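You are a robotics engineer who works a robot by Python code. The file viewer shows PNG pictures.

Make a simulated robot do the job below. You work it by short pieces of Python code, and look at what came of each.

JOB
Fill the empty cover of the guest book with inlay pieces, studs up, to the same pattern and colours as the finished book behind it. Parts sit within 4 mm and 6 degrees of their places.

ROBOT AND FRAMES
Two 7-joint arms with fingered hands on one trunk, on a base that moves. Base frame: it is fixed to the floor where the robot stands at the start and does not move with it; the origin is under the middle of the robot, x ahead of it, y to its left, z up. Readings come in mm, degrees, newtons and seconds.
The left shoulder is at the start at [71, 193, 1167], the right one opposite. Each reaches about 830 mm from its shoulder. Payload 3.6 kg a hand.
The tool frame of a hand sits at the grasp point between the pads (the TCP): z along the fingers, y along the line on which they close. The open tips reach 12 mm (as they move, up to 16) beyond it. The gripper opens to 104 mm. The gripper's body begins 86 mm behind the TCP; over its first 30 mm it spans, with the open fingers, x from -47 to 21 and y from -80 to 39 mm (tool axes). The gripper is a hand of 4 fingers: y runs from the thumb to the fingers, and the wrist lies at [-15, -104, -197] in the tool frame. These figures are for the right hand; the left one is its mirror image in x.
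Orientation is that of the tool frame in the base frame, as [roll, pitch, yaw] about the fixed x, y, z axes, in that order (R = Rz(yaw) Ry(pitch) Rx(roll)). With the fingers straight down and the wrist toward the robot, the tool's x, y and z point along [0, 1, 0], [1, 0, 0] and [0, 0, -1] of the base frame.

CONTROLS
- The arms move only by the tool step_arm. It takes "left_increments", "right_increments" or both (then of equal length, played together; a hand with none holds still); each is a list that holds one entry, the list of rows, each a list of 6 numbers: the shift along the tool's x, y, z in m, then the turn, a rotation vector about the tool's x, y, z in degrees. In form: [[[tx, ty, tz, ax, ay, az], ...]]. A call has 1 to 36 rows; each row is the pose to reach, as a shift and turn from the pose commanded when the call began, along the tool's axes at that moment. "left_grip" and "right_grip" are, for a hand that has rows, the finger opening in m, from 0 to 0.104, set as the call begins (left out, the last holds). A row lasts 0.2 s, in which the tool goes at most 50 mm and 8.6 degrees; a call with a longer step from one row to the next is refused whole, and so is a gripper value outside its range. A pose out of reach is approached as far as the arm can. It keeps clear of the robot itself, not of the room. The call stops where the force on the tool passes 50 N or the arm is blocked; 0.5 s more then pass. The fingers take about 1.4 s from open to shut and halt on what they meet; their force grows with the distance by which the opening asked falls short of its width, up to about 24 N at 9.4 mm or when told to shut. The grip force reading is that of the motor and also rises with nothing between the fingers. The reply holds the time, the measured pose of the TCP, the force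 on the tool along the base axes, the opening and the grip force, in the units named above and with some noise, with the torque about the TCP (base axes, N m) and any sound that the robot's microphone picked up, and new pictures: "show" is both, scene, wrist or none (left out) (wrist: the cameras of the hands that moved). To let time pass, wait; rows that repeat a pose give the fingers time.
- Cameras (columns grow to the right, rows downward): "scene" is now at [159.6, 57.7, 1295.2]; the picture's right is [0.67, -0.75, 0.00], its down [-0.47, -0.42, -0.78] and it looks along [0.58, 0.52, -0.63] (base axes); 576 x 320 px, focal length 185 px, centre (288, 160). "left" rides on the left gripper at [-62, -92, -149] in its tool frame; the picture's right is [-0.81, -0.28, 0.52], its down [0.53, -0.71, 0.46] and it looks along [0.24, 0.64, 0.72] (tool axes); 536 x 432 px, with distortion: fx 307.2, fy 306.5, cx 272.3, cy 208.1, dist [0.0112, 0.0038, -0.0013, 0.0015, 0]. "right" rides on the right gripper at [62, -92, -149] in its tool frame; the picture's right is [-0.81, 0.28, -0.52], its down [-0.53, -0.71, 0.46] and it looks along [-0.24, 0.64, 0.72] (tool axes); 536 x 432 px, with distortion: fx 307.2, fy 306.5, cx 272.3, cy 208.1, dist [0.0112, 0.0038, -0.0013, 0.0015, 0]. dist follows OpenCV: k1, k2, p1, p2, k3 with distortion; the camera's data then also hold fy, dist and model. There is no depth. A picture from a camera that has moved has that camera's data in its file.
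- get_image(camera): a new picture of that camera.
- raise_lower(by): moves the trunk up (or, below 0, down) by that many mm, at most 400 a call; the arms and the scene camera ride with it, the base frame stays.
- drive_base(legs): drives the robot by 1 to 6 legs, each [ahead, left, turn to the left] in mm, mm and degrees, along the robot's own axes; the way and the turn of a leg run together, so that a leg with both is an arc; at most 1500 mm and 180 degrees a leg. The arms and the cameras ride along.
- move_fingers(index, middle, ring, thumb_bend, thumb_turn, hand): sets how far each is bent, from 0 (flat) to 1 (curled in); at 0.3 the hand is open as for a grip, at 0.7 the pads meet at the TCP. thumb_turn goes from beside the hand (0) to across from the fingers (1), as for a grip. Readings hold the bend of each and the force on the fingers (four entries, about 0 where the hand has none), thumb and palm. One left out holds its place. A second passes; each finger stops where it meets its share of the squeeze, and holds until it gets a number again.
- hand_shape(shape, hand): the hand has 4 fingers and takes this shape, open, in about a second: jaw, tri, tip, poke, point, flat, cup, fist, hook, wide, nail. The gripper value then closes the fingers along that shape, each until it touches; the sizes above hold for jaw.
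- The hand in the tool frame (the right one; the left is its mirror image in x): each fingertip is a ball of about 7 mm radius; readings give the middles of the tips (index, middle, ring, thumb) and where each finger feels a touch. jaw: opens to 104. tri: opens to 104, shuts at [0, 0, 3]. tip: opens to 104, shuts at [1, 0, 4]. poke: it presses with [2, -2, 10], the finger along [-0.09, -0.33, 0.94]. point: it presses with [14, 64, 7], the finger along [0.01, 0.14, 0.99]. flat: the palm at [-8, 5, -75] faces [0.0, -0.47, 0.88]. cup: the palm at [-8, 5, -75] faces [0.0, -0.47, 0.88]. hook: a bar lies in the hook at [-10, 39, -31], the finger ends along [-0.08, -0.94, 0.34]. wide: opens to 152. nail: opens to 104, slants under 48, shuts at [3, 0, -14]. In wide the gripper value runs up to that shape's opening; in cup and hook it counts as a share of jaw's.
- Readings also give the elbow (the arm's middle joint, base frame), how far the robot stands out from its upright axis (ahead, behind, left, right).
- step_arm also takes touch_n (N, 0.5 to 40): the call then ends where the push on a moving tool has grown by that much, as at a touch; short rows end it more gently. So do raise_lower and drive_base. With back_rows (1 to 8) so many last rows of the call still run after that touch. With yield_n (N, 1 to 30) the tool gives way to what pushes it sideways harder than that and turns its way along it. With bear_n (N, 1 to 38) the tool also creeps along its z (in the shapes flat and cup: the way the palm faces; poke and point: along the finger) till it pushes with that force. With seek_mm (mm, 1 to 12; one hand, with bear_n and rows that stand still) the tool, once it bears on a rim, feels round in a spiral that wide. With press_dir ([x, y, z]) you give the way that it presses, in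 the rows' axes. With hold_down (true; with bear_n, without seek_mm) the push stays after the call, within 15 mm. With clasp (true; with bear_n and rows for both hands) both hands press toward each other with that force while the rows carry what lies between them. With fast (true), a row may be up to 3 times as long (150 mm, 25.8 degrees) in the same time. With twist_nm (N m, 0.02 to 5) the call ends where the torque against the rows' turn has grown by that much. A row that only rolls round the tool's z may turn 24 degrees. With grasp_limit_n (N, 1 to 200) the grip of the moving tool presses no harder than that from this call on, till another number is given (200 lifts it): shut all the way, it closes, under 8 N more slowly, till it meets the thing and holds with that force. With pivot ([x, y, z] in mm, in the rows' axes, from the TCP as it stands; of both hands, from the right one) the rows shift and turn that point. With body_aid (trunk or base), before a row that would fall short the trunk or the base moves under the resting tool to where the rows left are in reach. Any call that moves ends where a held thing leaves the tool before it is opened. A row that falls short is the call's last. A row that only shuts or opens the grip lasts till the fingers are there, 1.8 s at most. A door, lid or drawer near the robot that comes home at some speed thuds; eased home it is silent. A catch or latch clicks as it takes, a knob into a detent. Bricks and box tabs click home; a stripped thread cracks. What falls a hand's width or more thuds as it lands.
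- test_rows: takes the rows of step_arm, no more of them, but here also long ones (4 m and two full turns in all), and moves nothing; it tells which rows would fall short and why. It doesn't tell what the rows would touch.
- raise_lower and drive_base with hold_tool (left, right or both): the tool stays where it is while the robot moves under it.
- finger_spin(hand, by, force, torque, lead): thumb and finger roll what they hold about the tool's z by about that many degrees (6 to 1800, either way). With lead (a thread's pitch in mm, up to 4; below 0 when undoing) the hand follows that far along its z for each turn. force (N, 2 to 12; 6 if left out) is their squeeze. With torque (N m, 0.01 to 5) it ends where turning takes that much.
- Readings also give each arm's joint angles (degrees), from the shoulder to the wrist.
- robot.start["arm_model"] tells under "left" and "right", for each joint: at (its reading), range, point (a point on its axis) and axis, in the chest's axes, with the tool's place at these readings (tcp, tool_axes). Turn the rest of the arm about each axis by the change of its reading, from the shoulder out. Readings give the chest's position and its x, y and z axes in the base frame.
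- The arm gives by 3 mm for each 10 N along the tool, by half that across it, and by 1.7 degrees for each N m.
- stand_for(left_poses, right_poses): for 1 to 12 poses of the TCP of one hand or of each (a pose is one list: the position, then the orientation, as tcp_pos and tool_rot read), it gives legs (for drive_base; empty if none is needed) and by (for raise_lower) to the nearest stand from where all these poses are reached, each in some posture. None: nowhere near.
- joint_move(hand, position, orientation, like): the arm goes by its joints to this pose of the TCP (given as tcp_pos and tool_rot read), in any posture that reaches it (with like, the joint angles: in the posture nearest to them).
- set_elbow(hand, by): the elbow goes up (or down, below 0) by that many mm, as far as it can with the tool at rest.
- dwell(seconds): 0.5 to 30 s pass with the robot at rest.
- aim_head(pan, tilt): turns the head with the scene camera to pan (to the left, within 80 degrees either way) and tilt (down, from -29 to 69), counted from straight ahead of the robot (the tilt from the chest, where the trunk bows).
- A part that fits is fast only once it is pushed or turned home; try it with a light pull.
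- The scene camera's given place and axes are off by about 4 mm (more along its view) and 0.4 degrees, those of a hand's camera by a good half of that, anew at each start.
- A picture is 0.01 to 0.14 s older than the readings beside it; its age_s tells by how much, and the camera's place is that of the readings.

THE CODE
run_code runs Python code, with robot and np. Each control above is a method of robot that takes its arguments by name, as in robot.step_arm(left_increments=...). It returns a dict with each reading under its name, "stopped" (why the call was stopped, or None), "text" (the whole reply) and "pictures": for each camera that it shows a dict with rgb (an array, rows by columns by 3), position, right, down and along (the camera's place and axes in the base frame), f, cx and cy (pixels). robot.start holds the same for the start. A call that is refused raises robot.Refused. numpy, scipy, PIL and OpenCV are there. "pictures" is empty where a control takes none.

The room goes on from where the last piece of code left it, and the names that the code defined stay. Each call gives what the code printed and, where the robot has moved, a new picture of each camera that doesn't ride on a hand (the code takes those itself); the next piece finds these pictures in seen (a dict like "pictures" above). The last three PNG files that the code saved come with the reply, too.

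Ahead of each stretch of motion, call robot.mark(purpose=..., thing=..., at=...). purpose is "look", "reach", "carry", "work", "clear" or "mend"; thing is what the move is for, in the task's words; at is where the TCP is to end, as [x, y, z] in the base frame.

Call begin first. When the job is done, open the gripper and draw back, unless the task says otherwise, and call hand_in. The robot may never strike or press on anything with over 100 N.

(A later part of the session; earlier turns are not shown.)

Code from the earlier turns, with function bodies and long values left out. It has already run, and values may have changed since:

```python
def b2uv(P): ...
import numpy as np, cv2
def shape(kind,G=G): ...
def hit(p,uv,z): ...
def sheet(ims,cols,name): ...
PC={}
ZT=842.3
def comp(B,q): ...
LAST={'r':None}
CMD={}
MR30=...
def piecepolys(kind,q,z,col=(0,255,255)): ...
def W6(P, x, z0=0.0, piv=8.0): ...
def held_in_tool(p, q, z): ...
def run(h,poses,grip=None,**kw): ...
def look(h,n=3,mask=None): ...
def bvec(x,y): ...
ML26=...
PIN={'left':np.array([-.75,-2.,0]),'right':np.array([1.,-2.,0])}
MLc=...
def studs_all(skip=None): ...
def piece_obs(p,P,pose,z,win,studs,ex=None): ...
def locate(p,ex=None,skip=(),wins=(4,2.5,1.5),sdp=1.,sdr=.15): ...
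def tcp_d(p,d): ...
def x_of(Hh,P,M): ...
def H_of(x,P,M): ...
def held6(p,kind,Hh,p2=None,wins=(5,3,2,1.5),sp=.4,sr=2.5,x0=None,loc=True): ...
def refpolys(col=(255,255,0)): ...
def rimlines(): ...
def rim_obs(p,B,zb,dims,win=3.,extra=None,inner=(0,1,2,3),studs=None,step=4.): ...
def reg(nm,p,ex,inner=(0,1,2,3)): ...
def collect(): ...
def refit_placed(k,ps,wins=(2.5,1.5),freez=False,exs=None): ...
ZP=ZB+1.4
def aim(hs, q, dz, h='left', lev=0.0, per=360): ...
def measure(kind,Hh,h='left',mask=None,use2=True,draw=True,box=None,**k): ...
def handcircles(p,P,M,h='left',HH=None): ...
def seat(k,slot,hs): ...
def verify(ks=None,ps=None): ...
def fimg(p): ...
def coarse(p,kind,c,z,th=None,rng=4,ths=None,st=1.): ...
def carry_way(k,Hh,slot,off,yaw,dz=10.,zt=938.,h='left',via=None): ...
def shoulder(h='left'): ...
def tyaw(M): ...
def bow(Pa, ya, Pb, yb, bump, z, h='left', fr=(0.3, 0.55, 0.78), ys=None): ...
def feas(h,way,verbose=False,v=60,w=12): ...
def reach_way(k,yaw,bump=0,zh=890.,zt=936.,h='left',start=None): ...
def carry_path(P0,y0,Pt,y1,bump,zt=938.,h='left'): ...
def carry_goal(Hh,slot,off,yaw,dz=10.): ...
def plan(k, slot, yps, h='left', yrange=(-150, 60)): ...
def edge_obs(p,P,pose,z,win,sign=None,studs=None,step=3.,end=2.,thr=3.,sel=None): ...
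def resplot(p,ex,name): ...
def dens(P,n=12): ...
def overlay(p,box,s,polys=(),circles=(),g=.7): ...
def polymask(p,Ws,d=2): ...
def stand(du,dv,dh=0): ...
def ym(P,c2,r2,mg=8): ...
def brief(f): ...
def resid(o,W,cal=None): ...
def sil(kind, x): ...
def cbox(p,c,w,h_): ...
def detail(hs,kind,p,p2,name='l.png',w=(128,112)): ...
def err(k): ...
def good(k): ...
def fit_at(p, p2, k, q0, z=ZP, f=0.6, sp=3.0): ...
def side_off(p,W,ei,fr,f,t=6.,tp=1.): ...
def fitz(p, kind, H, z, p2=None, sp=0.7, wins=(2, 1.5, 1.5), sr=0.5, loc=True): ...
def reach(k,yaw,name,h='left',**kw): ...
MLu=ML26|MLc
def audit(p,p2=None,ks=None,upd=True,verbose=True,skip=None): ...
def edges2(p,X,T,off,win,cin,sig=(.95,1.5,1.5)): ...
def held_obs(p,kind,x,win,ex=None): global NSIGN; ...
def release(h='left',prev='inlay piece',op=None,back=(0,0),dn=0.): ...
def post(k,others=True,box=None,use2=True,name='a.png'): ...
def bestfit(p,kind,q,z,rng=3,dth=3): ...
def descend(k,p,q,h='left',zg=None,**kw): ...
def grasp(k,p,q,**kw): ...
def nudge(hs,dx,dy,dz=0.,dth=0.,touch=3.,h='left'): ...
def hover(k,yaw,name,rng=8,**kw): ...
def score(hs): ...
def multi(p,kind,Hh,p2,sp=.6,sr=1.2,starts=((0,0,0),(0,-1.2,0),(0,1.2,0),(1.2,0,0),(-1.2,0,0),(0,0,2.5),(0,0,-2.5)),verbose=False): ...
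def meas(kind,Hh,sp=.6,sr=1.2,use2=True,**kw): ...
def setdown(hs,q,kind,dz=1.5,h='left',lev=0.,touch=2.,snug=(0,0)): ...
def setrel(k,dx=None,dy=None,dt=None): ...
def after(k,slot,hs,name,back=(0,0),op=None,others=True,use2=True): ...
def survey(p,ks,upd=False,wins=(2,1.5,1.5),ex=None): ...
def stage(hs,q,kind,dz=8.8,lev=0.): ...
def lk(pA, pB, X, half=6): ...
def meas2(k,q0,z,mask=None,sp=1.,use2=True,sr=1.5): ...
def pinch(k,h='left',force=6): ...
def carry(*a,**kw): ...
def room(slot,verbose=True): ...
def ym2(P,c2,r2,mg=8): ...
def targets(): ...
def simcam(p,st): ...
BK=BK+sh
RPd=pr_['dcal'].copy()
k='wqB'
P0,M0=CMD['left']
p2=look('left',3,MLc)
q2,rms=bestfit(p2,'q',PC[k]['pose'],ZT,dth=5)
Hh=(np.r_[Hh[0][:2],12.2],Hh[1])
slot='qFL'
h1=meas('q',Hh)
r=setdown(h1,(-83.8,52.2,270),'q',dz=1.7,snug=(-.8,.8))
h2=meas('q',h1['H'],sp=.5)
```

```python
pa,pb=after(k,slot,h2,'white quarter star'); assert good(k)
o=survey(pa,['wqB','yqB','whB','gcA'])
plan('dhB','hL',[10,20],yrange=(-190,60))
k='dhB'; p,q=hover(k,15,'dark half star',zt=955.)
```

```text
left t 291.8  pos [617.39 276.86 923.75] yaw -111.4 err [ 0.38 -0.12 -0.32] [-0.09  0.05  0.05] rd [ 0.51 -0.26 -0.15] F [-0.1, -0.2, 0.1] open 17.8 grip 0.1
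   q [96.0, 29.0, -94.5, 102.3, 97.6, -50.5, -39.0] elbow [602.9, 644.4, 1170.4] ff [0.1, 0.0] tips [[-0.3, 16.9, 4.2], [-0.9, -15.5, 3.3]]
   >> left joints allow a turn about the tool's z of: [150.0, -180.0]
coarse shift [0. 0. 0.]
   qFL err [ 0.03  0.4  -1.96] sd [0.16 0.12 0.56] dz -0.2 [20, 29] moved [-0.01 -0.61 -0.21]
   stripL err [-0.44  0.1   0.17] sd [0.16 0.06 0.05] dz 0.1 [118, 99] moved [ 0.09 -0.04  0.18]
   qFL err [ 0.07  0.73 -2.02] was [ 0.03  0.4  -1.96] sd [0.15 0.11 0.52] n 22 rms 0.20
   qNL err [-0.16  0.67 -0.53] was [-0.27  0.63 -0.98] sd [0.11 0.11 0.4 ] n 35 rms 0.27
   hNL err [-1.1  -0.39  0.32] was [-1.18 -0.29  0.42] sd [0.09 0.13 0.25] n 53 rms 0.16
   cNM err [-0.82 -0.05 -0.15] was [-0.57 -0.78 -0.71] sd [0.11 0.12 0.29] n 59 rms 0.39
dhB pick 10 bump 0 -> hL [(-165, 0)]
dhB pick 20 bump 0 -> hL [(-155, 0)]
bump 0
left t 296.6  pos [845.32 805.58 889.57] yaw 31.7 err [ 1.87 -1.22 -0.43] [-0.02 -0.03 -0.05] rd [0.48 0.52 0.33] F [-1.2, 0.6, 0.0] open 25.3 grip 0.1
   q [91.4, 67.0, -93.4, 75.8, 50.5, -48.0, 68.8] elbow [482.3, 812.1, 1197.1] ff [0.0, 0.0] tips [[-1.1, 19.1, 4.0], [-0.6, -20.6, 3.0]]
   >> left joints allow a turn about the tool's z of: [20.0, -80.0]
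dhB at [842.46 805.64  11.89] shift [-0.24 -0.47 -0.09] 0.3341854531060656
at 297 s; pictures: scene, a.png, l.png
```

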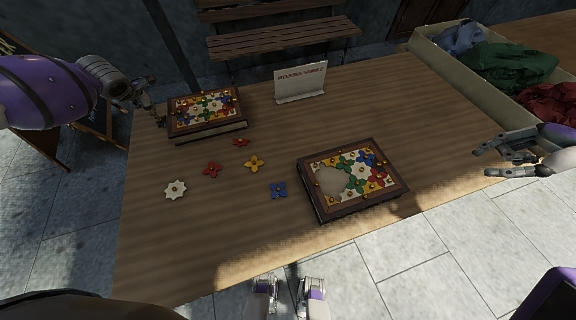

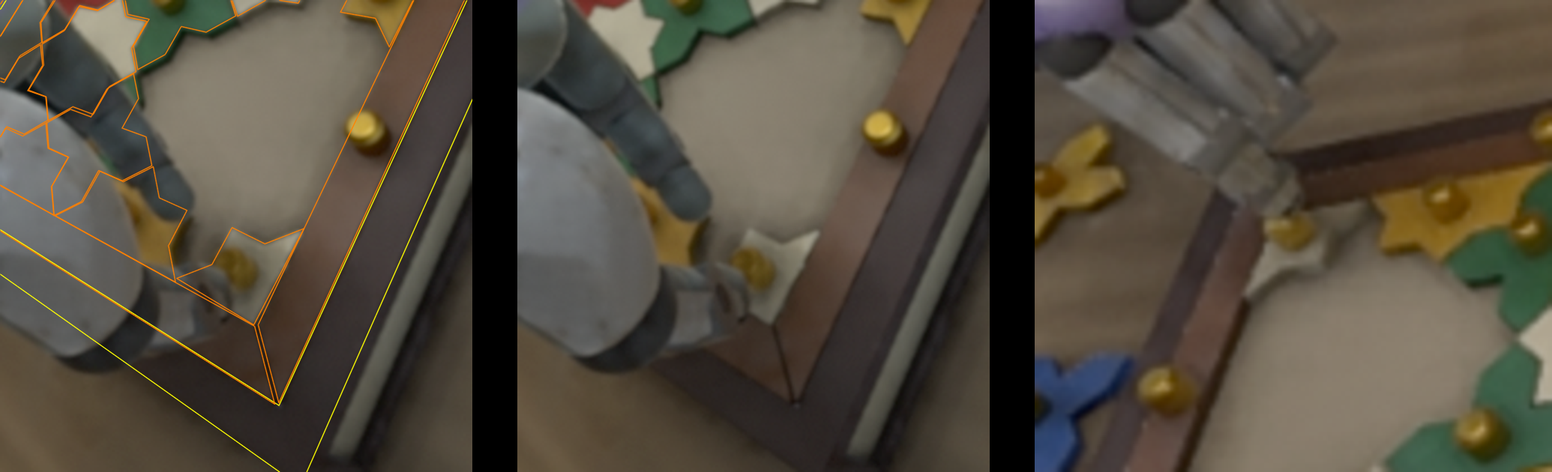

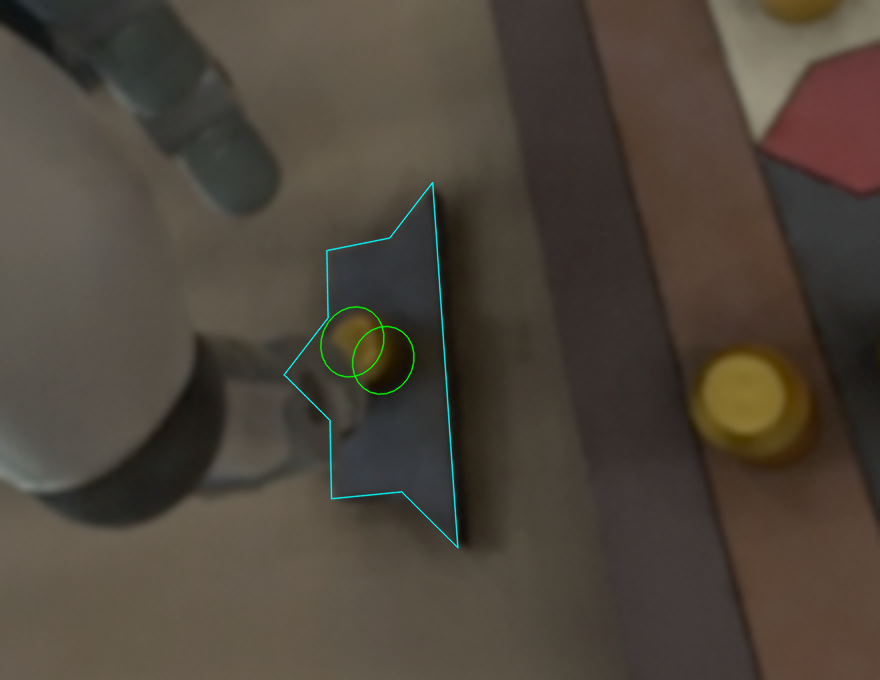

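```python
e=hit(p,np.array([[210+557/4,200+340/4]]),889.)[0]; print('gap to sample',b2uv(np.r_[q[:2],0])[1]-b2uv(e)[1])
ZG=857.6
Hh=grasp(k,p,q)
_cp=carry_path
def carry_path(P0,y0,Pt,y1,bump,zt=938.,h='left'):
    w=_cp(P0,y0,Pt,y1,bump,zt,h); w[0]=(P0+[0,0,40+max(0,zt-938)*1.5],w[0][1]); return w
slot='hL'; carry(k,Hh,slot,(.2,.5,0),-160,'dark half star',dz=11.5,zt=954.)
h1=meas('h',Hh)
```

```text
gap to sample 43.99872323872023
left t 297.9  pos [842.71 807.07 859.15] yaw 31.6 err [0.02 0.39 1.5 ] [ 0.07  0.02 -0.08] rd [-0.11 -0.27 -0.05] F [0.3, -0.3, 0.5] open 25.3 grip 0.0
   q [87.5, 64.9, -93.6, 72.5, 48.5, -44.3, 71.0] elbow [488.1, 803.3, 1181.8] ff [0.0, 0.0] tips [[-1.1, 19.1, 4.0], [-0.6, -20.6, 3.0]]
   >> left joints allow a turn about the tool's z of: [20.0, -70.0]
stud in tool [ 0.19 -1.2  13.77] shift [-0.88  0.98  0.63] 0.45284781981749334
left t 298.8  pos [843.56 807.04 859.36] yaw 31.6 err [0.87 0.27 2.81] [ 0.17 -0.25 -0.04] rd [ 0.14 -0.14 -0.06] F [0.0, 0.5, 5.4] open 5.9 grip 3.9
   q [87.5, 64.7, -93.5, 72.3, 48.2, -44.2, 71.3] elbow [488.1, 803.3, 1181.8] ff [6.3, 1.5] tips [[-0.1, 11.2, 5.3], [-0.3, -13.9, 4.1]]
   >> left joints allow a turn about the tool's z of: [20.0, -70.0]
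gripped: moved [-0.29 -0.03 -0.39] in tool [ 0.79 -2.24 13.97] rms 0.52 touch [[-3.6, 15.3, 13.0], [1.1, -8.5, 4.2]] high 3.9
Traceback (most recent call last):
  File "code160", line 3, in <module>
    Hh=grasp(k,p,q)
  File "code110", line 29, in grasp
    def grasp(k,p,q,**kw): descend(k,p,q,**kw); return pinch(k)
                                                       ~~~~~^^^
  File "code140", line 19, in pinch
    if ff.mean()<.8*r[h+'_gripper_force'] or Hh[0][2]>13.6: raise RuntimeError('pinch may be on the top edge of the stud')
                                                            ^^^^^^^^^^^^^^^^^^^^^^^^^^^^^^^^^^^^^^^^^^^^^^^^^^^^^^^^^^^^^^
RuntimeError: pinch may be on the top edge of the stud
at 299 s; pictures: scene, s.png
```

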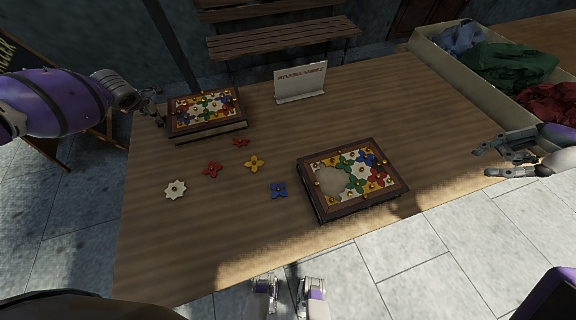

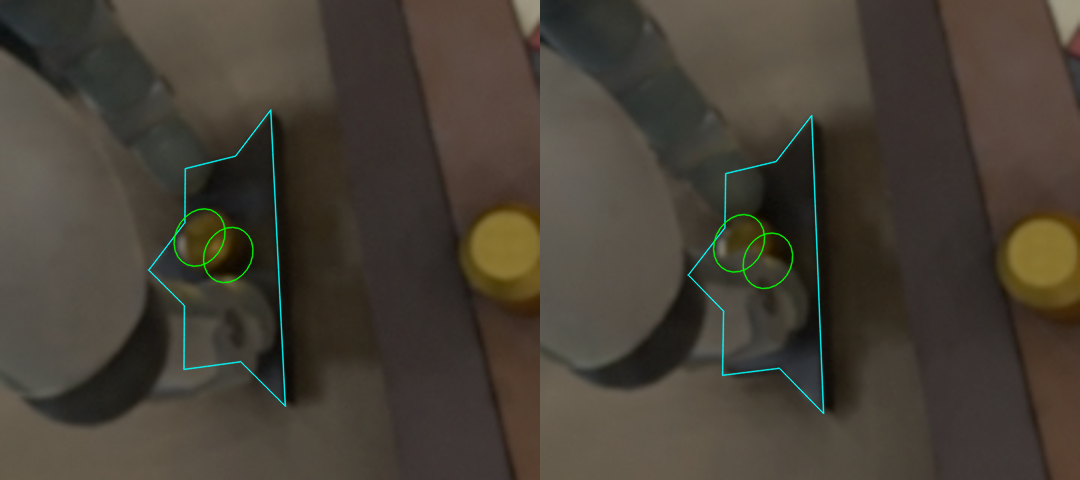

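```python
P0,M0=CMD['left']; r=run('left',[(P0+[0,0,z],M0) for z in (.9,1.3,1.3)]); print(r['stopped'],r.get('left_touch'))
p2=look('left',3,MLc); q2,rms=bestfit(p2,'h',PC[k]['pose'],ZT,dth=5); Hh=held_in_tool(p2,q2,ZT); print(Hh[0],rms)
overlay(p2,(210,190,390,350),4,piecepolys('h',q2,ZT)).save('s.png')
```

```text
left t 299.9  pos [843.08 806.29 858.5 ] yaw 31.6 err [ 0.16 -0.55 -0.05] [ 0.03 -0.02 -0.08] rd [0.12 0.31 0.7 ] F [0.8, -0.7, 2.5] open 4.2 grip 2.7
   q [87.5, 64.8, -93.4, 72.4, 48.4, -44.3, 71.0] elbow [488.1, 803.3, 1181.8] ff [4.7, 3.4] tips [[-1.4, 10.4, 4.6], [0.2, -12.4, 3.4]]
   >> left joints allow a turn about the tool's z of: [20.0, -70.0]
None [[-0.2, 6.9, 5.3], None, None, [1.1, -6.5, 3.9]]
[ 0.64 -1.61 13.12] 0.37130976526902715
at 300 s; pictures: scene, s.png
```

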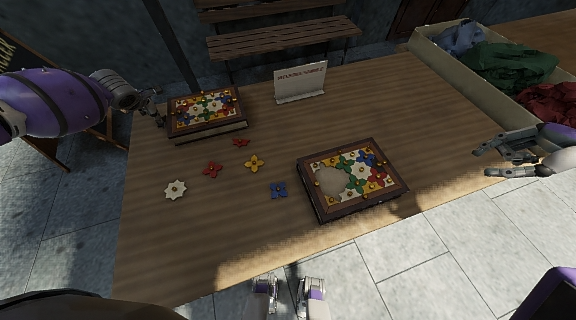

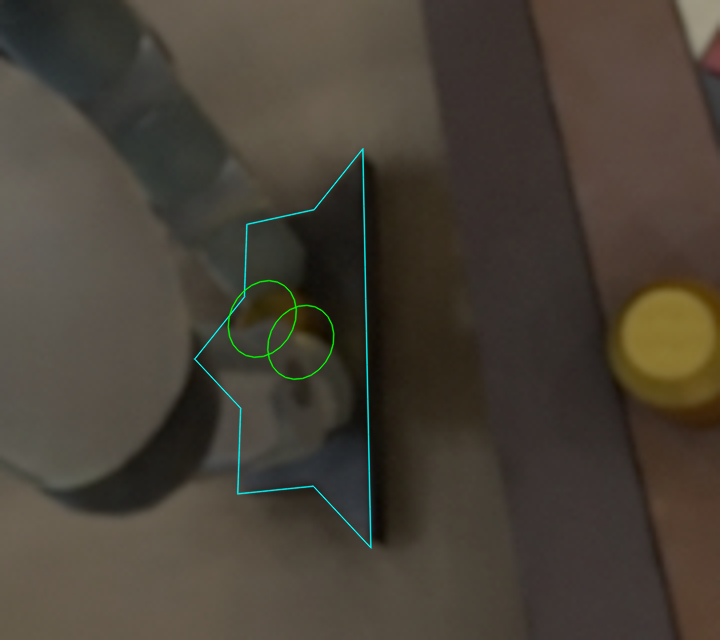

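```python
Hh=(np.r_[Hh[0][:2],12.3],Hh[1]); PC[k]['held']=True
_cp=carry_path
def carry_path(P0,y0,Pt,y1,bump,zt=938.,h='left'):
    w=_cp(P0,y0,Pt,y1,bump,zt,h); w[0]=(P0+[0,0,40+max(0,zt-938)*1.5],w[0][1]); return w
slot='hL'; carry(k,Hh,slot,(.2,.5,0),-160,'dark half star',dz=11.5,zt=954.)
h1=meas('h',Hh)
```

```text
turn 15 -> -159 bump 0
left t 306.0  pos [563.71 263.45 911.67] yaw -142.8 err [ 0.26  1.25 -1.15] [ 0.17 -0.11 -0.31] rd [-0.21 -1.05  0.43] F [0.8, -0.1, 0.0] open 5.8 grip 2.8
   q [94.9, 19.5, -95.4, 97.2, 107.9, -63.4, -66.7] elbow [611.7, 595.1, 1159.1] ff [3.1, 3.0] tips [[-1.4, 10.4, 4.6], [0.2, -12.4, 3.4]]
   >> left joints allow a turn about the tool's z of: [140.0, -140.0]
37.4 held rel [-85.63  -1.1  -90.83] dz 10.31 tilt(book xy) [0.18 0.8 ] sd [0.22 0.14 0.23 0.35 1.07 0.61] n 27 23 rms 0.46 | slip [-0.23  0.53  1.14  0.21 -0.61  0.52] dcal [ 0.09 -1.9  -0.2 ] | in tool [ 0.33 -1.1  13.44] | spread [0.07 0.08]
at 306 s; pictures: scene, l.png
```

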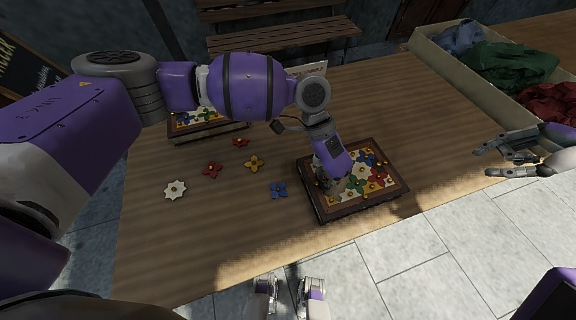

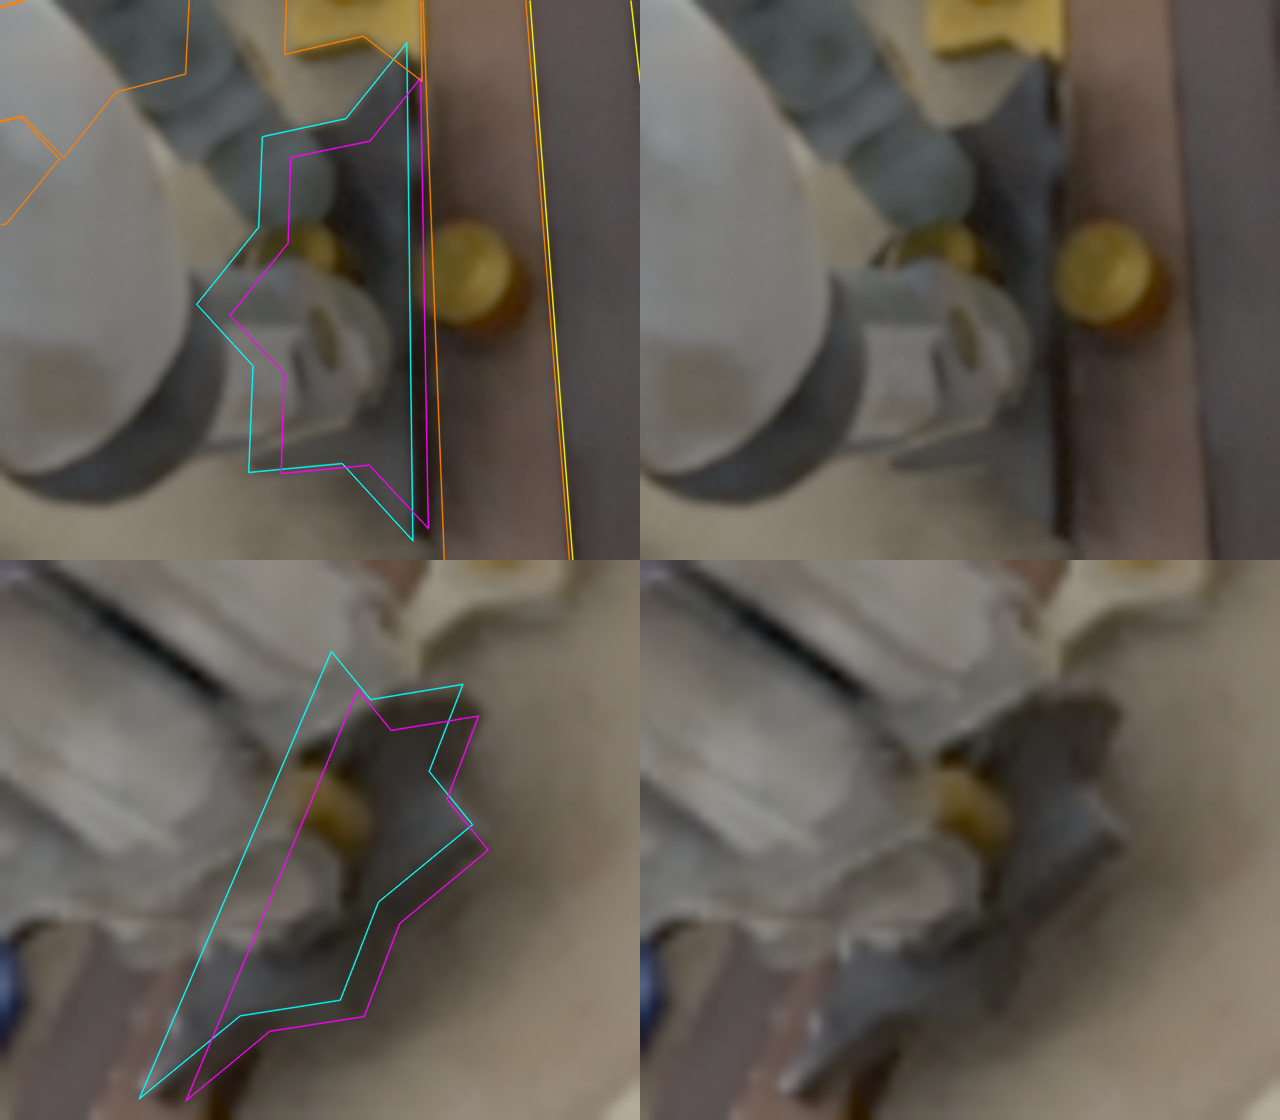

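```python
r=setdown(h1,(-83.7,.6,-90),'h',dz=2.1,snug=(-.8,0)); print(r['stopped'],r.get('left_touch'))
h2=meas('h',h1['H'],sp=.4)
```

```text
left t 307.6  pos [565.18 261.95 905.28] yaw -141.7 err [-0.39 -0.39  1.36] [ 0.06 -0.1   0.12] rd [ 0.62 -0.35  0.82] F [0.3, -1.4, -0.6] open 5.7 grip 3.3
   q [94.1, 19.3, -95.7, 96.3, 107.1, -62.6, -66.5] elbow [608.0, 591.9, 1156.4] ff [3.1, 3.0] tips [[-1.4, 10.4, 4.6], [0.2, -12.4, 3.4]]
   >> left joints allow a turn about the tool's z of: [140.0, -140.0]
None [[0.6, 4.3, 4.9], None, None, [0.8, -7.2, 4.2]]
36.9 held rel [-84.33   0.03 -88.2 ] dz 1.86 tilt(book xy) [-0.21  0.84] sd [0.27 0.14 0.22 0.36 1.05 0.62] n 27 24 rms 0.47 | slip [-1.03  0.11  1.13 -0.38 -0.26  0.93] dcal [ 0.35 -0.9   0.3 ] | in tool [-0.74 -0.94 14.57] | spread [0.27 0.35]
at 308 s; pictures: scene, l.png
```

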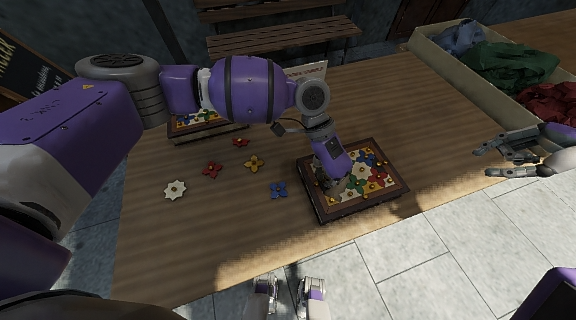

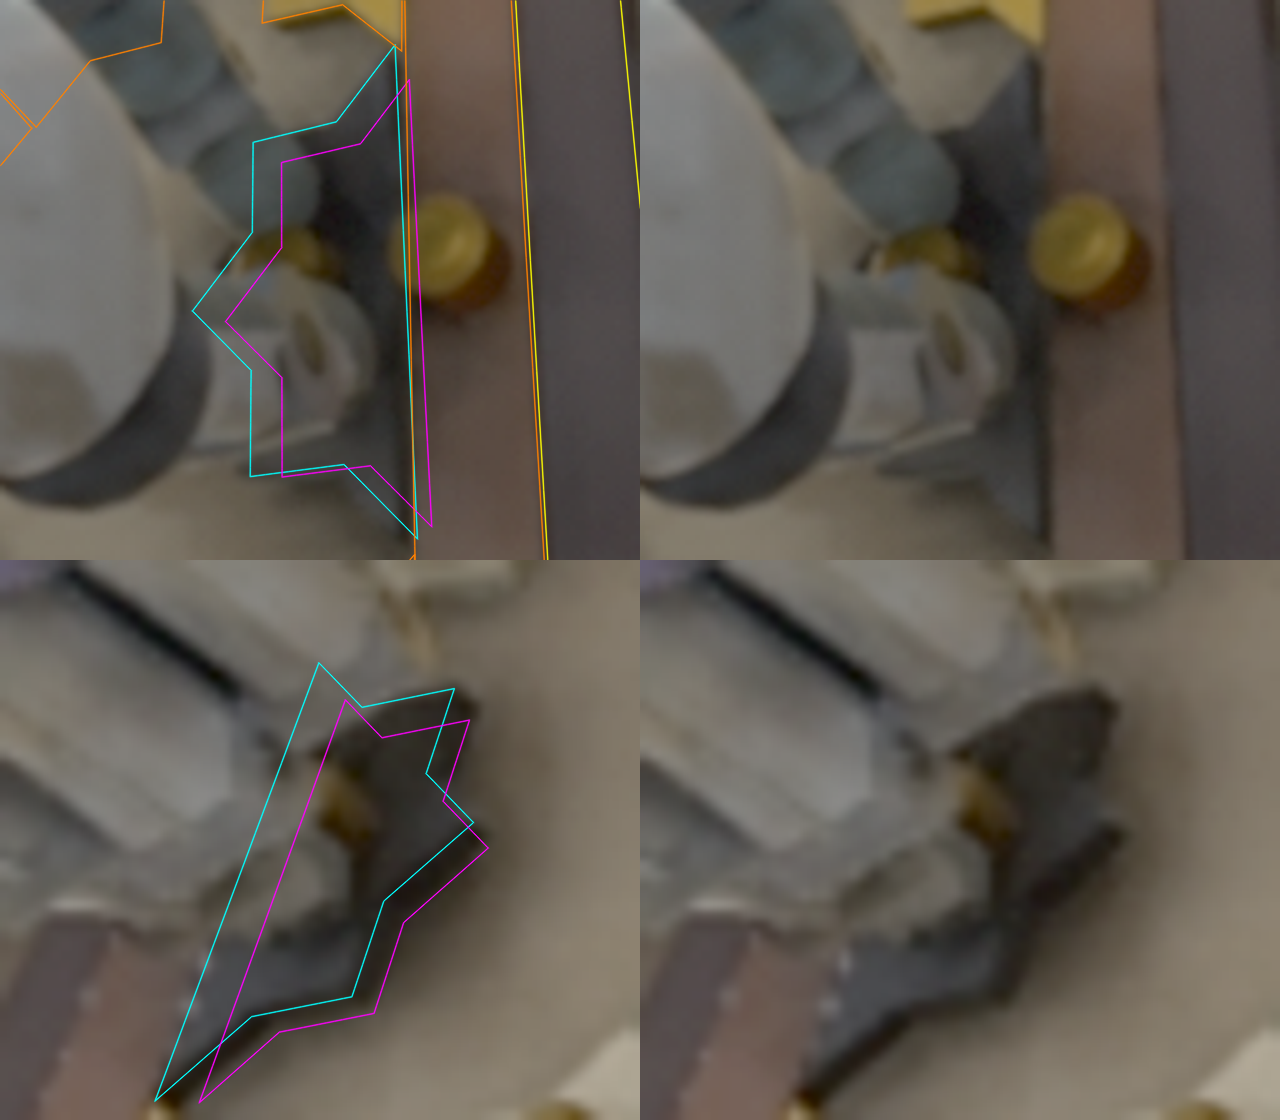

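```python
P0,M0=CMD['left']; r=run('left',[(P0+bvec(-.2,.6)+[0,0,-1.2],M0)],touch_n=2.5); print(r['stopped'])
h2['c']=np.r_[comp(BK,np.array([-84.3,.4,0]))[:2],ZP]; h2['x'][3]=BK[2]-90
seat(k,slot,h2); release(prev='dark half star')
pa=look('left',4,MLu); pb=look('right',3,MR30); pb['dcal']=RPd.copy(); locate(pa,skip=[k,'dhA'])
hs=fit_at(pa,pb,k,PC[k]['pose'],f=.7); detail(hs,'h',pa,pb,w=(160,140))
o=survey(pa,['dhB','yqB','whB','gcA'])
```

```text
left t 308.2  pos [565.81 263.07 904.31] yaw -141.7 err [-0.18  0.47  1.25] [ 0.09 -0.05  0.1 ] rd [ 0.19 -0.07  0.39] F [-0.7, 0.4, 0.5] open 5.7 grip 3.4
   q [94.0, 19.4, -95.7, 96.2, 107.0, -62.6, -66.7] elbow [608.9, 596.6, 1154.9] ff [3.1, 3.0] tips [[-1.4, 10.4, 4.6], [0.2, -12.4, 3.4]]
   >> left joints allow a turn about the tool's z of: [140.0, -140.0]
None
left t 310.4  pos [565.06 262.61 924.14] yaw -141.7 err [-0.89 -0.11 -0.23] [-0.04 -0.04  0.11] rd [ 0.14 -0.91  0.16] F [-0.1, 0.0, -1.0] open 18.3 grip 0.1
   q [95.7, 19.9, -94.2, 98.1, 107.9, -63.9, -64.8] elbow [609.8, 597.8, 1166.6] ff [0.0, 0.0] tips [[-0.4, 16.0, 3.9], [1.0, -16.8, 3.4]]
   >> left joints allow a turn about the tool's z of: [140.0, -190.0]
held rel [-84.72   1.09 -89.64] dz 0.65 tilt(book xy) [-0.11  1.62] sd [0.22 0.14 0.2  0.27 0.76 0.52] n 32 39 rms 0.49 | slip [ 0.08 -0.74  0.75  0.48 -1.55 -0.35] dcal [-0.35 -0.85 -0.2 ]
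   hL err [-0.85  1.46  0.28] was [-0.27  0.4   0.  ] sd [0.16 0.09 0.21] n 32 rms 0.46
   qNL err [-0.35  0.48 -0.59] was [-0.27  0.63 -0.98] sd [0.11 0.11 0.4 ] n 36 rms 0.19
at 310 s; pictures: scene, l.png
```

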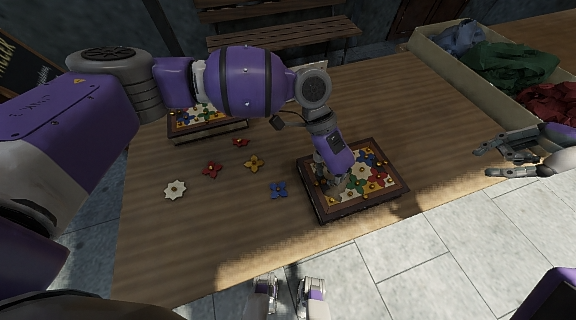

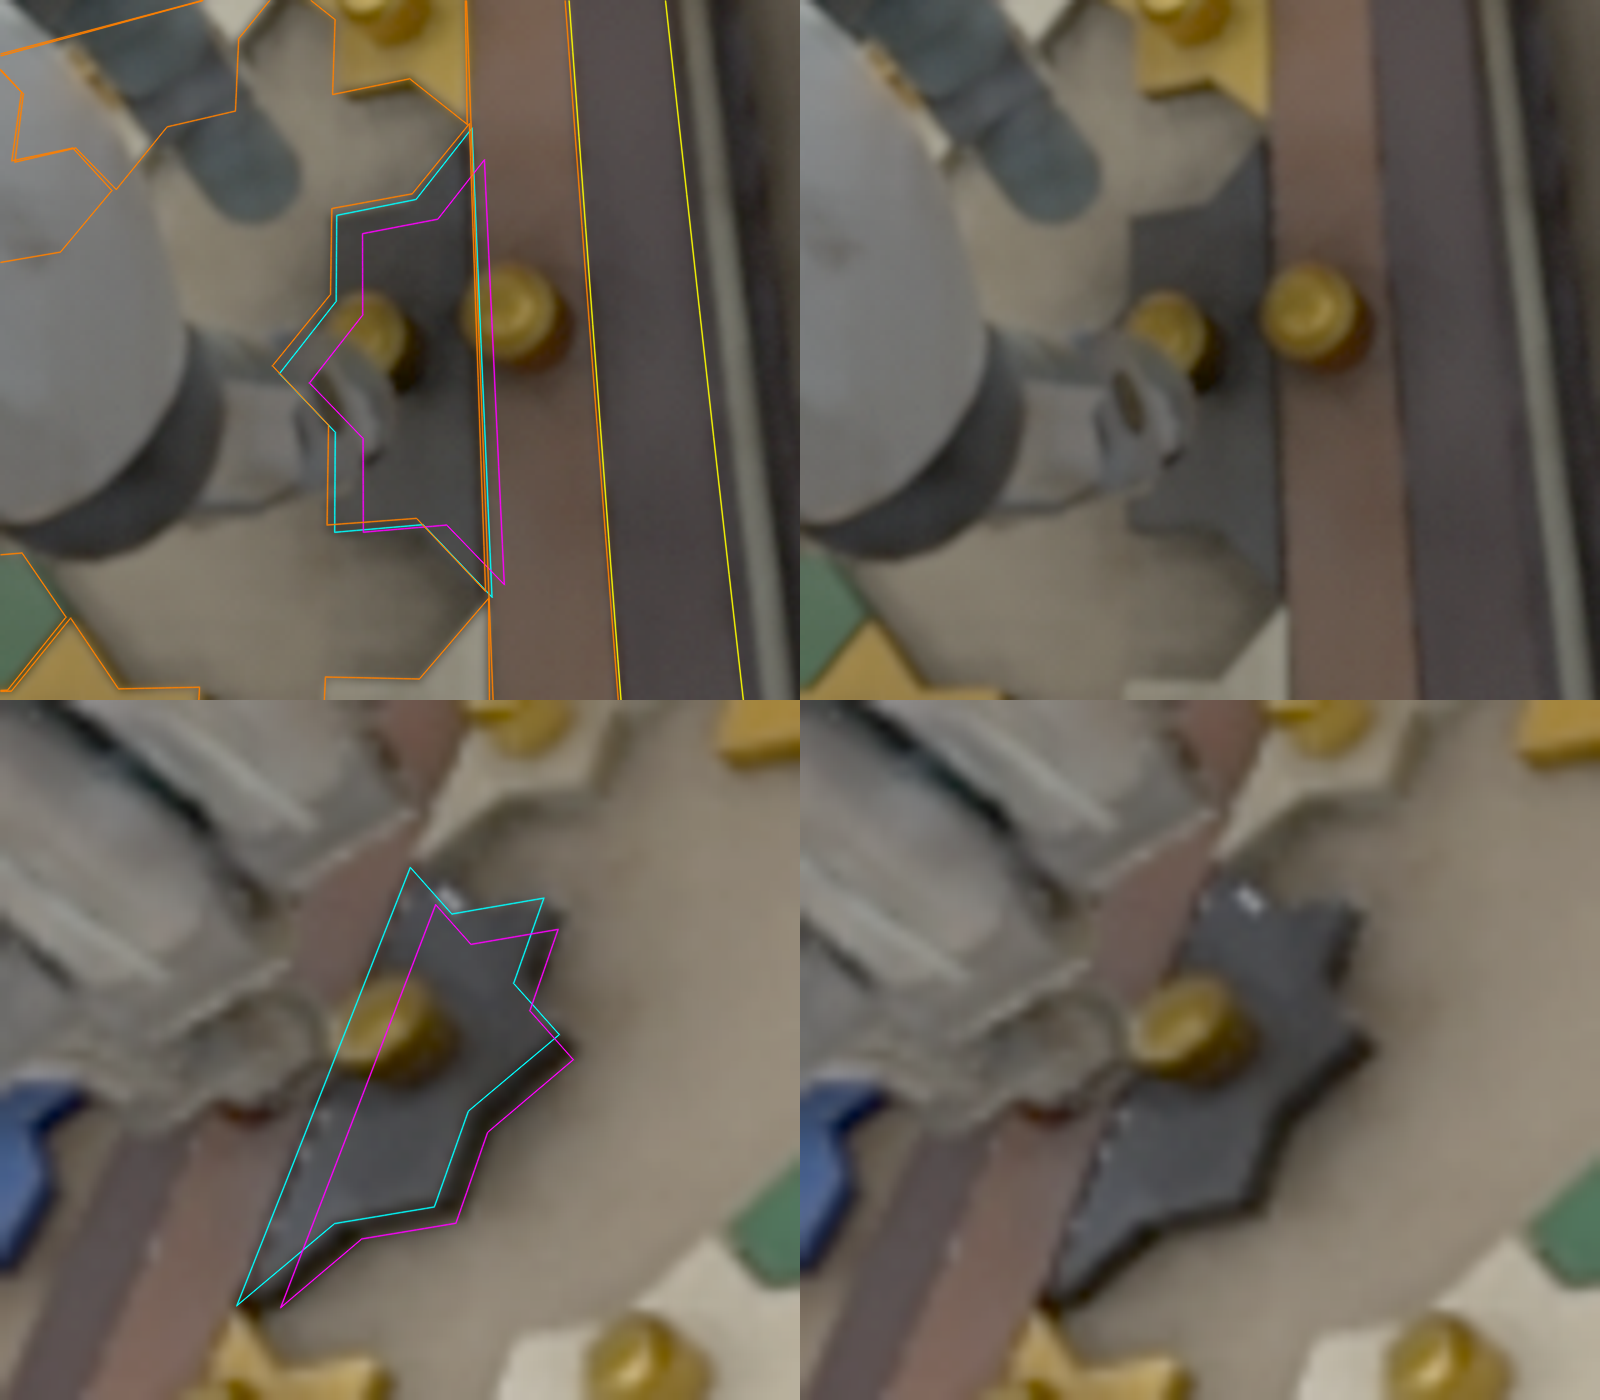

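```python
setrel('dhB',dx=-.25,dy=1.1,dt=0.1); setrel('yqB',dx=-.28,dy=.58,dt=-.6); setrel('whB',dx=-1.12,dy=-.35,dt=.35); setrel('wqB',dx=.05,dy=.55,dt=-2)
qC=room('cNL'); room('cFL')
plan('bcB','cNL',[-100,-85,-70],yrange=(-190,60))
k='bcB'; p,q=hover(k,-82,'blue cross')
```

```text
cNL best offset [-0.55  0.31 -0.6 ] gaps [-0.37 -0.32 -0.08 -0.01  0.41  0.74 42.43]
cFL best offset [ 0.03  0.52 -0.65] gaps [-0.37 -0.36 -0.33  0.54  0.76  1.02 42.54]
bcB pick -100 bump 0 -> cNL [(-136, 0), (-46, 0)]
bcB pick -85 bump 0 -> cNL [(-121, 0), (-31, 0)]
bcB pick -70 bump 0 -> cNL [(-106, 0), (-16, 0)]
bump 0
left t 313.2  pos [565.91 384.3  889.06] yaw -65.4 err [-0.56 -0.23 -0.94] [ 0.12  0.18 -0.15] rd [-0.11  0.6  -0.16] F [0.8, 0.1, -0.6] open 23.4 grip 0.1
   q [83.3, 54.3, -97.8, 135.0, 37.0, -48.8, 35.3] elbow [522.8, 767.0, 1151.6] ff [0.0, 0.0] tips [[-0.4, 18.9, 3.7], [-0.4, -20.0, 2.0]]
   >> left joints allow a turn about the tool's z of: [230.0, -70.0]
bcB at [565.64 385.18  52.64] shift [-0.24 -0.18  0.05] 0.20366580670810142
at 313 s; pictures: scene, l.png
```

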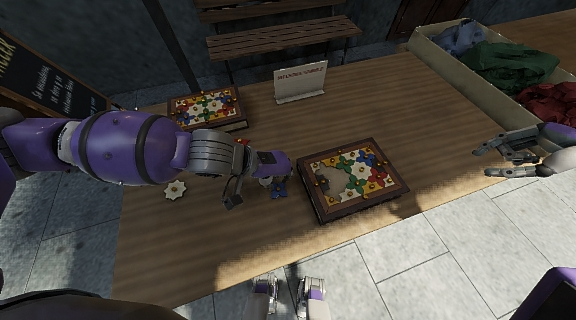

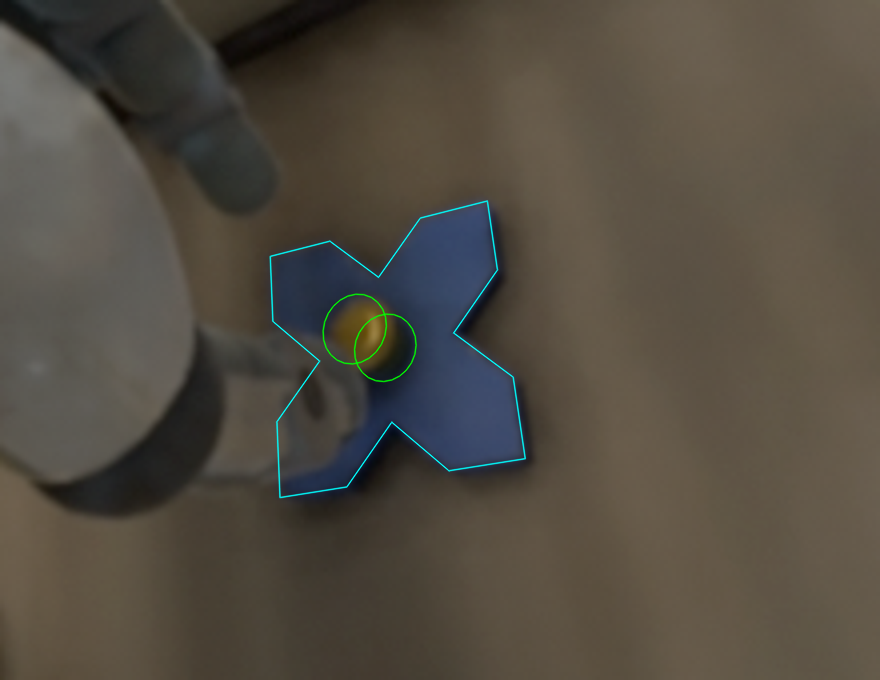

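```python
def pinch(k,h='left',force=6):
    d=PC[k]; q=d['pose']; p1=look(h,3,ML26); q1,rms=bestfit(p1,d['kind'],q,ZT)
    off=held_in_tool(p1,q1,ZT)[0] if q1 is not None else None; print('stud in tool',off,'shift',None if q1 is None else q1-q,rms)
    if off is None or abs(off[0]-PIN[h][0])>2.5 or abs(off[1]-PIN[h][1])>3.5 or abs(off[2]-12.3)>2.5:
        overlay(p1,(200,180,440,360),5,piecepolys(d['kind'],q if q1 is None else q1,ZT)).save('l.png'); raise RuntimeError('stud not between the tips')
    fm=d.get('ff',np.zeros(1)).max(); up=.3+.25*fm if fm>.8 else (-(off[2]-12.7) if off[2]>13.1 and fm<.33 else (12.-off[2] if off[2]<11.5 else 0.))
    P0,M0=CMD[h]; dx=off[0]+.5; dx=dx*.7 if abs(dx)>.9 else 0.
    run(h,[(P0+[0,0,up]+M0[:,0]*dx,M0)]*(2 if up or dx else 1),grip=0,grasp_limit_n=force); r=LAST['r']; Fz=r[h+'_force'][2]
    if r[h+'_gripper_force']<2 or np.sort(r[h+'_finger forces'])[-2]<2: run(h,[(CMD[h][0]+[0,0,.2+.22*max(Fz,1)],CMD[h][1])]*3); r=LAST['r']   # tips rest on the plate: ease up so that they can shut
    tt=r.get(h+'_touch'); ff=np.sort(r[h+'_finger forces'])[-2:]; tips=np.array(r[h+'_fingertips'])
    p2=look(h,4,MLc); d['pose']=q1; q2,rms=bestfit(p2,d['kind'],q1,ZT,dth=6)
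    bx=(210,190,390,350)
    sheet([overlay(p1,bx,3,piecepolys(d['kind'],q1,ZT)),overlay(p2,bx,3,piecepolys(d['kind'],q1 if q2 is None else q2,ZT))],2,'s.png')
    if q2 is None or tips[0,1]-tips[3,1]>25.3 or tt is None or tt[0] is None or tt[3] is None or ff.min()<2: raise RuntimeError('grip doubtful')
    Hh=held_in_tool(p2,q2,ZT); d['held']=True
    print('gripped: moved',q2-q1,'in tool',Hh[0],'rms %.2f'%rms,'touch',[tt[i] for i in (0,3)])
    d['Hh']=(np.r_[Hh[0][:2],.5*(Hh[0][2]+12.2)],Hh[1])
    if ff.mean()<.8*r[h+'_gripper_force'] or (Hh[0][2]>13.5 and Fz<1.2): raise RuntimeError('pinch may be on the top edge of the stud')
    return d['Hh']
Hh=grasp(k,p,q)
slot='cNL'; carry(k,Hh,slot,(-.6,.6,-.3),-118,'blue cross',dz=11.)
h1=meas('c',Hh); o=survey(h1['p'],['dhB','yqB','whB'],ex=polymask(h1['p'],[h1['W'],W6(shape('c'),h1['x'],-6.)],2))
```

```text
left t 314.3  pos [565.51 383.75 857.6 ] yaw -65.6 err [-0.88 -0.67 -0.11] [ 0.13  0.19 -0.16] rd [-0.21 -0.35  0.1 ] F [-0.1, 0.6, 0.9] open 23.4 grip 0.0
   q [79.0, 53.0, -98.6, 130.9, 32.6, -45.9, 34.9] elbow [514.2, 763.1, 1132.0] ff [0.0, 0.6] tips [[-0.4, 18.9, 3.7], [-0.4, -20.0, 2.0]]
   >> left joints allow a turn about the tool's z of: [250.0, -80.0]
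stud in tool [ 0.27 -1.18 12.23] shift [-0.4  -0.21  0.46] 0.3242924433925802
left t 315.8  pos [565.5  383.95 857.3 ] yaw -65.5 err [-0.67 -0.3  -0.38] [ 0.1   0.14 -0.1 ] rd [-0.2  -0.35  0.1 ] F [-0.1, -0.7, 0.5] open 10.0 grip 6.4
   q [78.9, 53.0, -98.6, 130.9, 32.5, -45.9, 35.0] elbow [513.7, 763.0, 1130.7] ff [5.6, 5.1] tips [[-0.7, 11.8, 4.0], [-0.3, -11.3, 3.3]]
   >> left joints allow a turn about the tool's z of: [250.0, -80.0]
gripped: moved [ 0.82 -1.38 -0.38] in tool [ 0.38  0.61 11.92] rms 0.14 touch [[-0.6, 9.0, 4.9], [0.0, -5.3, 5.0]]
turn -82 -> -118 bump 0
left t 318.0  pos [540.6  235.5  914.25] yaw -101.5 err [ 0.58 -0.01  2.17] [-0.21  0.09  0.25] rd [0.5  0.1  0.35] F [0.2, -0.2, 0.8] open 10.0 grip 5.6
   q [95.4, 23.8, -100.4, 115.6, 70.2, -44.3, 0.3] elbow [607.1, 621.8, 1162.0] ff [4.9, 5.0] tips [[-0.7, 11.8, 4.0], [0.4, -9.8, 3.1]]
   >> left joints allow a turn about the tool's z of: [180.0, -150.0]
53.9 held rel [-63.87 -31.39  89.5 ] dz 12.99 tilt(book xy) [-0.3  0.4] sd [0.16 0.17 0.25 0.43 0.64 0.67] n 22 44 rms 0.32 | slip [ 0.08  0.4   0.41  0.85 -0.43  0.43] dcal [ 0.18  0.2  -0.22] | in tool [ 0.4   0.89 12.47] | spread [0.17 0.06]
   hL err [-0.57  1.2  -0.1 ] was [-0.25  1.1   0.1 ] sd [0.12 0.07 0.18] n 38 rms 0.48
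   qNL err [ 0.1   0.79 -0.54] was [-0.28  0.58 -0.6 ] sd [0.09 0.09 0.47] n 26 rms 0.10
   hNL err [-0.39 -0.43  0.19] was [-1.12 -0.35  0.35] sd [0.19 0.58 0.33] n 24 rms 0.11
at 318 s; pictures: scene, s.png, l.png
```

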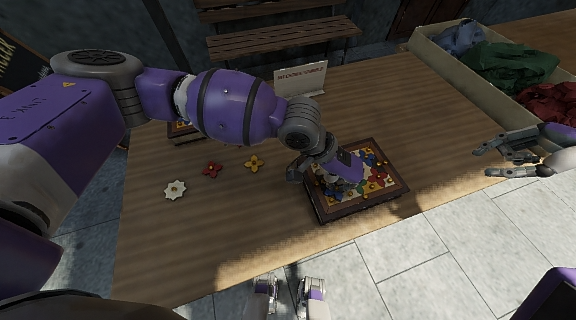

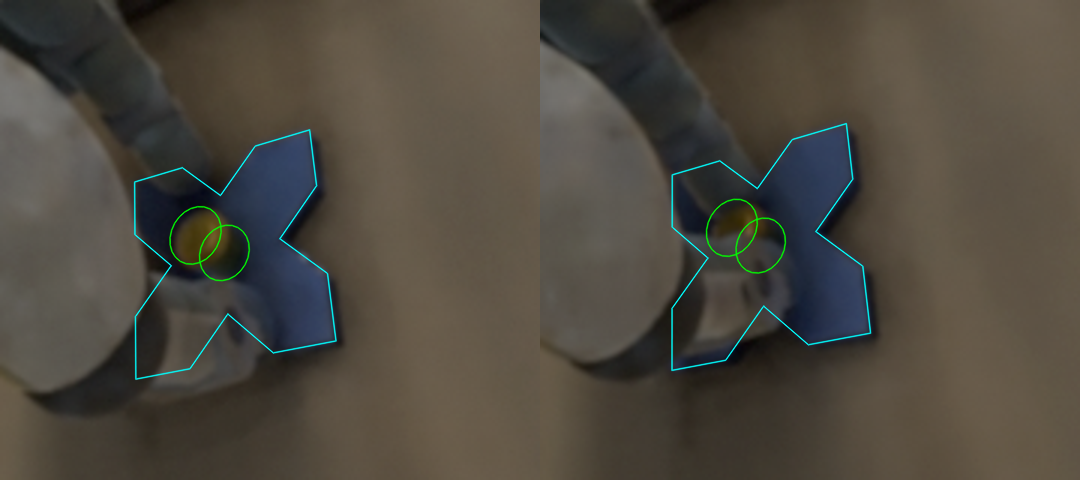

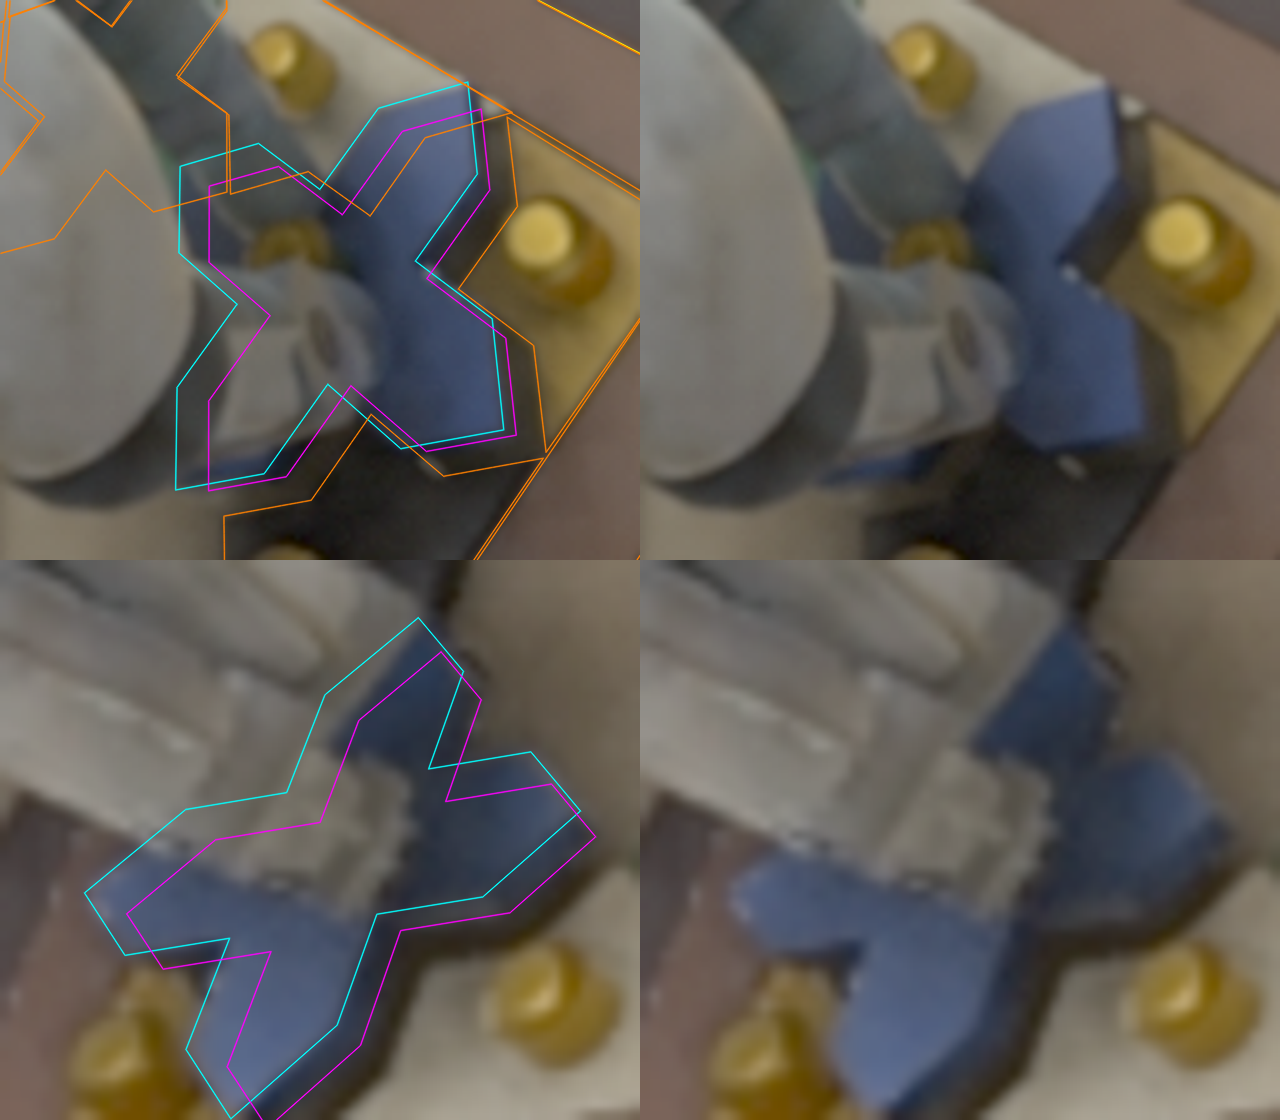

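```python
r=stage(h1,(-64.2,-31.2,-.3),'c',dz=8.5); h1b=meas('c',h1['H'],sp=.5)
o=survey(h1b['p'],['dhB','yqB','whB'],ex=polymask(h1b['p'],[h1b['W'],W6(shape('c'),h1b['x'],-6.)],1))
```

```text
left t 318.8  pos [540.33 236.72 909.03] yaw -101.4 err [-0.12  0.84  0.14] [-0.23  0.05  0.01] rd [-0.13  0.28 -0.13] F [0.1, -0.2, 0.0] open 10.0 grip 6.5
   q [94.8, 23.9, -100.6, 115.4, 69.6, -43.9, 0.1] elbow [606.3, 618.6, 1160.0] ff [4.9, 5.0] tips [[-0.7, 11.8, 4.0], [0.4, -9.8, 3.1]]
   >> left joints allow a turn about the tool's z of: [180.0, -150.0]
46.0 held rel [-64.44 -31.43  89.75] dz 7.87 tilt(book xy) [0.25 0.43] sd [0.16 0.15 0.23 0.38 0.61 0.69] n 26 41 rms 0.32 | slip [-0.01  1.37  0.36  0.41  0.41 -0.2 ] dcal [-0.26 -0.3  -0.19] | in tool [ 0.44  1.01 12.83] | spread [0.06 0.05]
   hL err [-0.61  1.2  -0.02] was [-0.25  1.1   0.1 ] sd [0.13 0.08 0.18] n 36 rms 0.44
   qNL err [ 0.06  0.76 -0.54] was [-0.28  0.58 -0.6 ] sd [0.09 0.09 0.46] n 26 rms 0.08
   hNL err [-0.52 -0.41  0.08] was [-1.12 -0.35  0.35] sd [0.18 0.57 0.27] n 27 rms 0.16
at 319 s; pictures: scene, l.png
```

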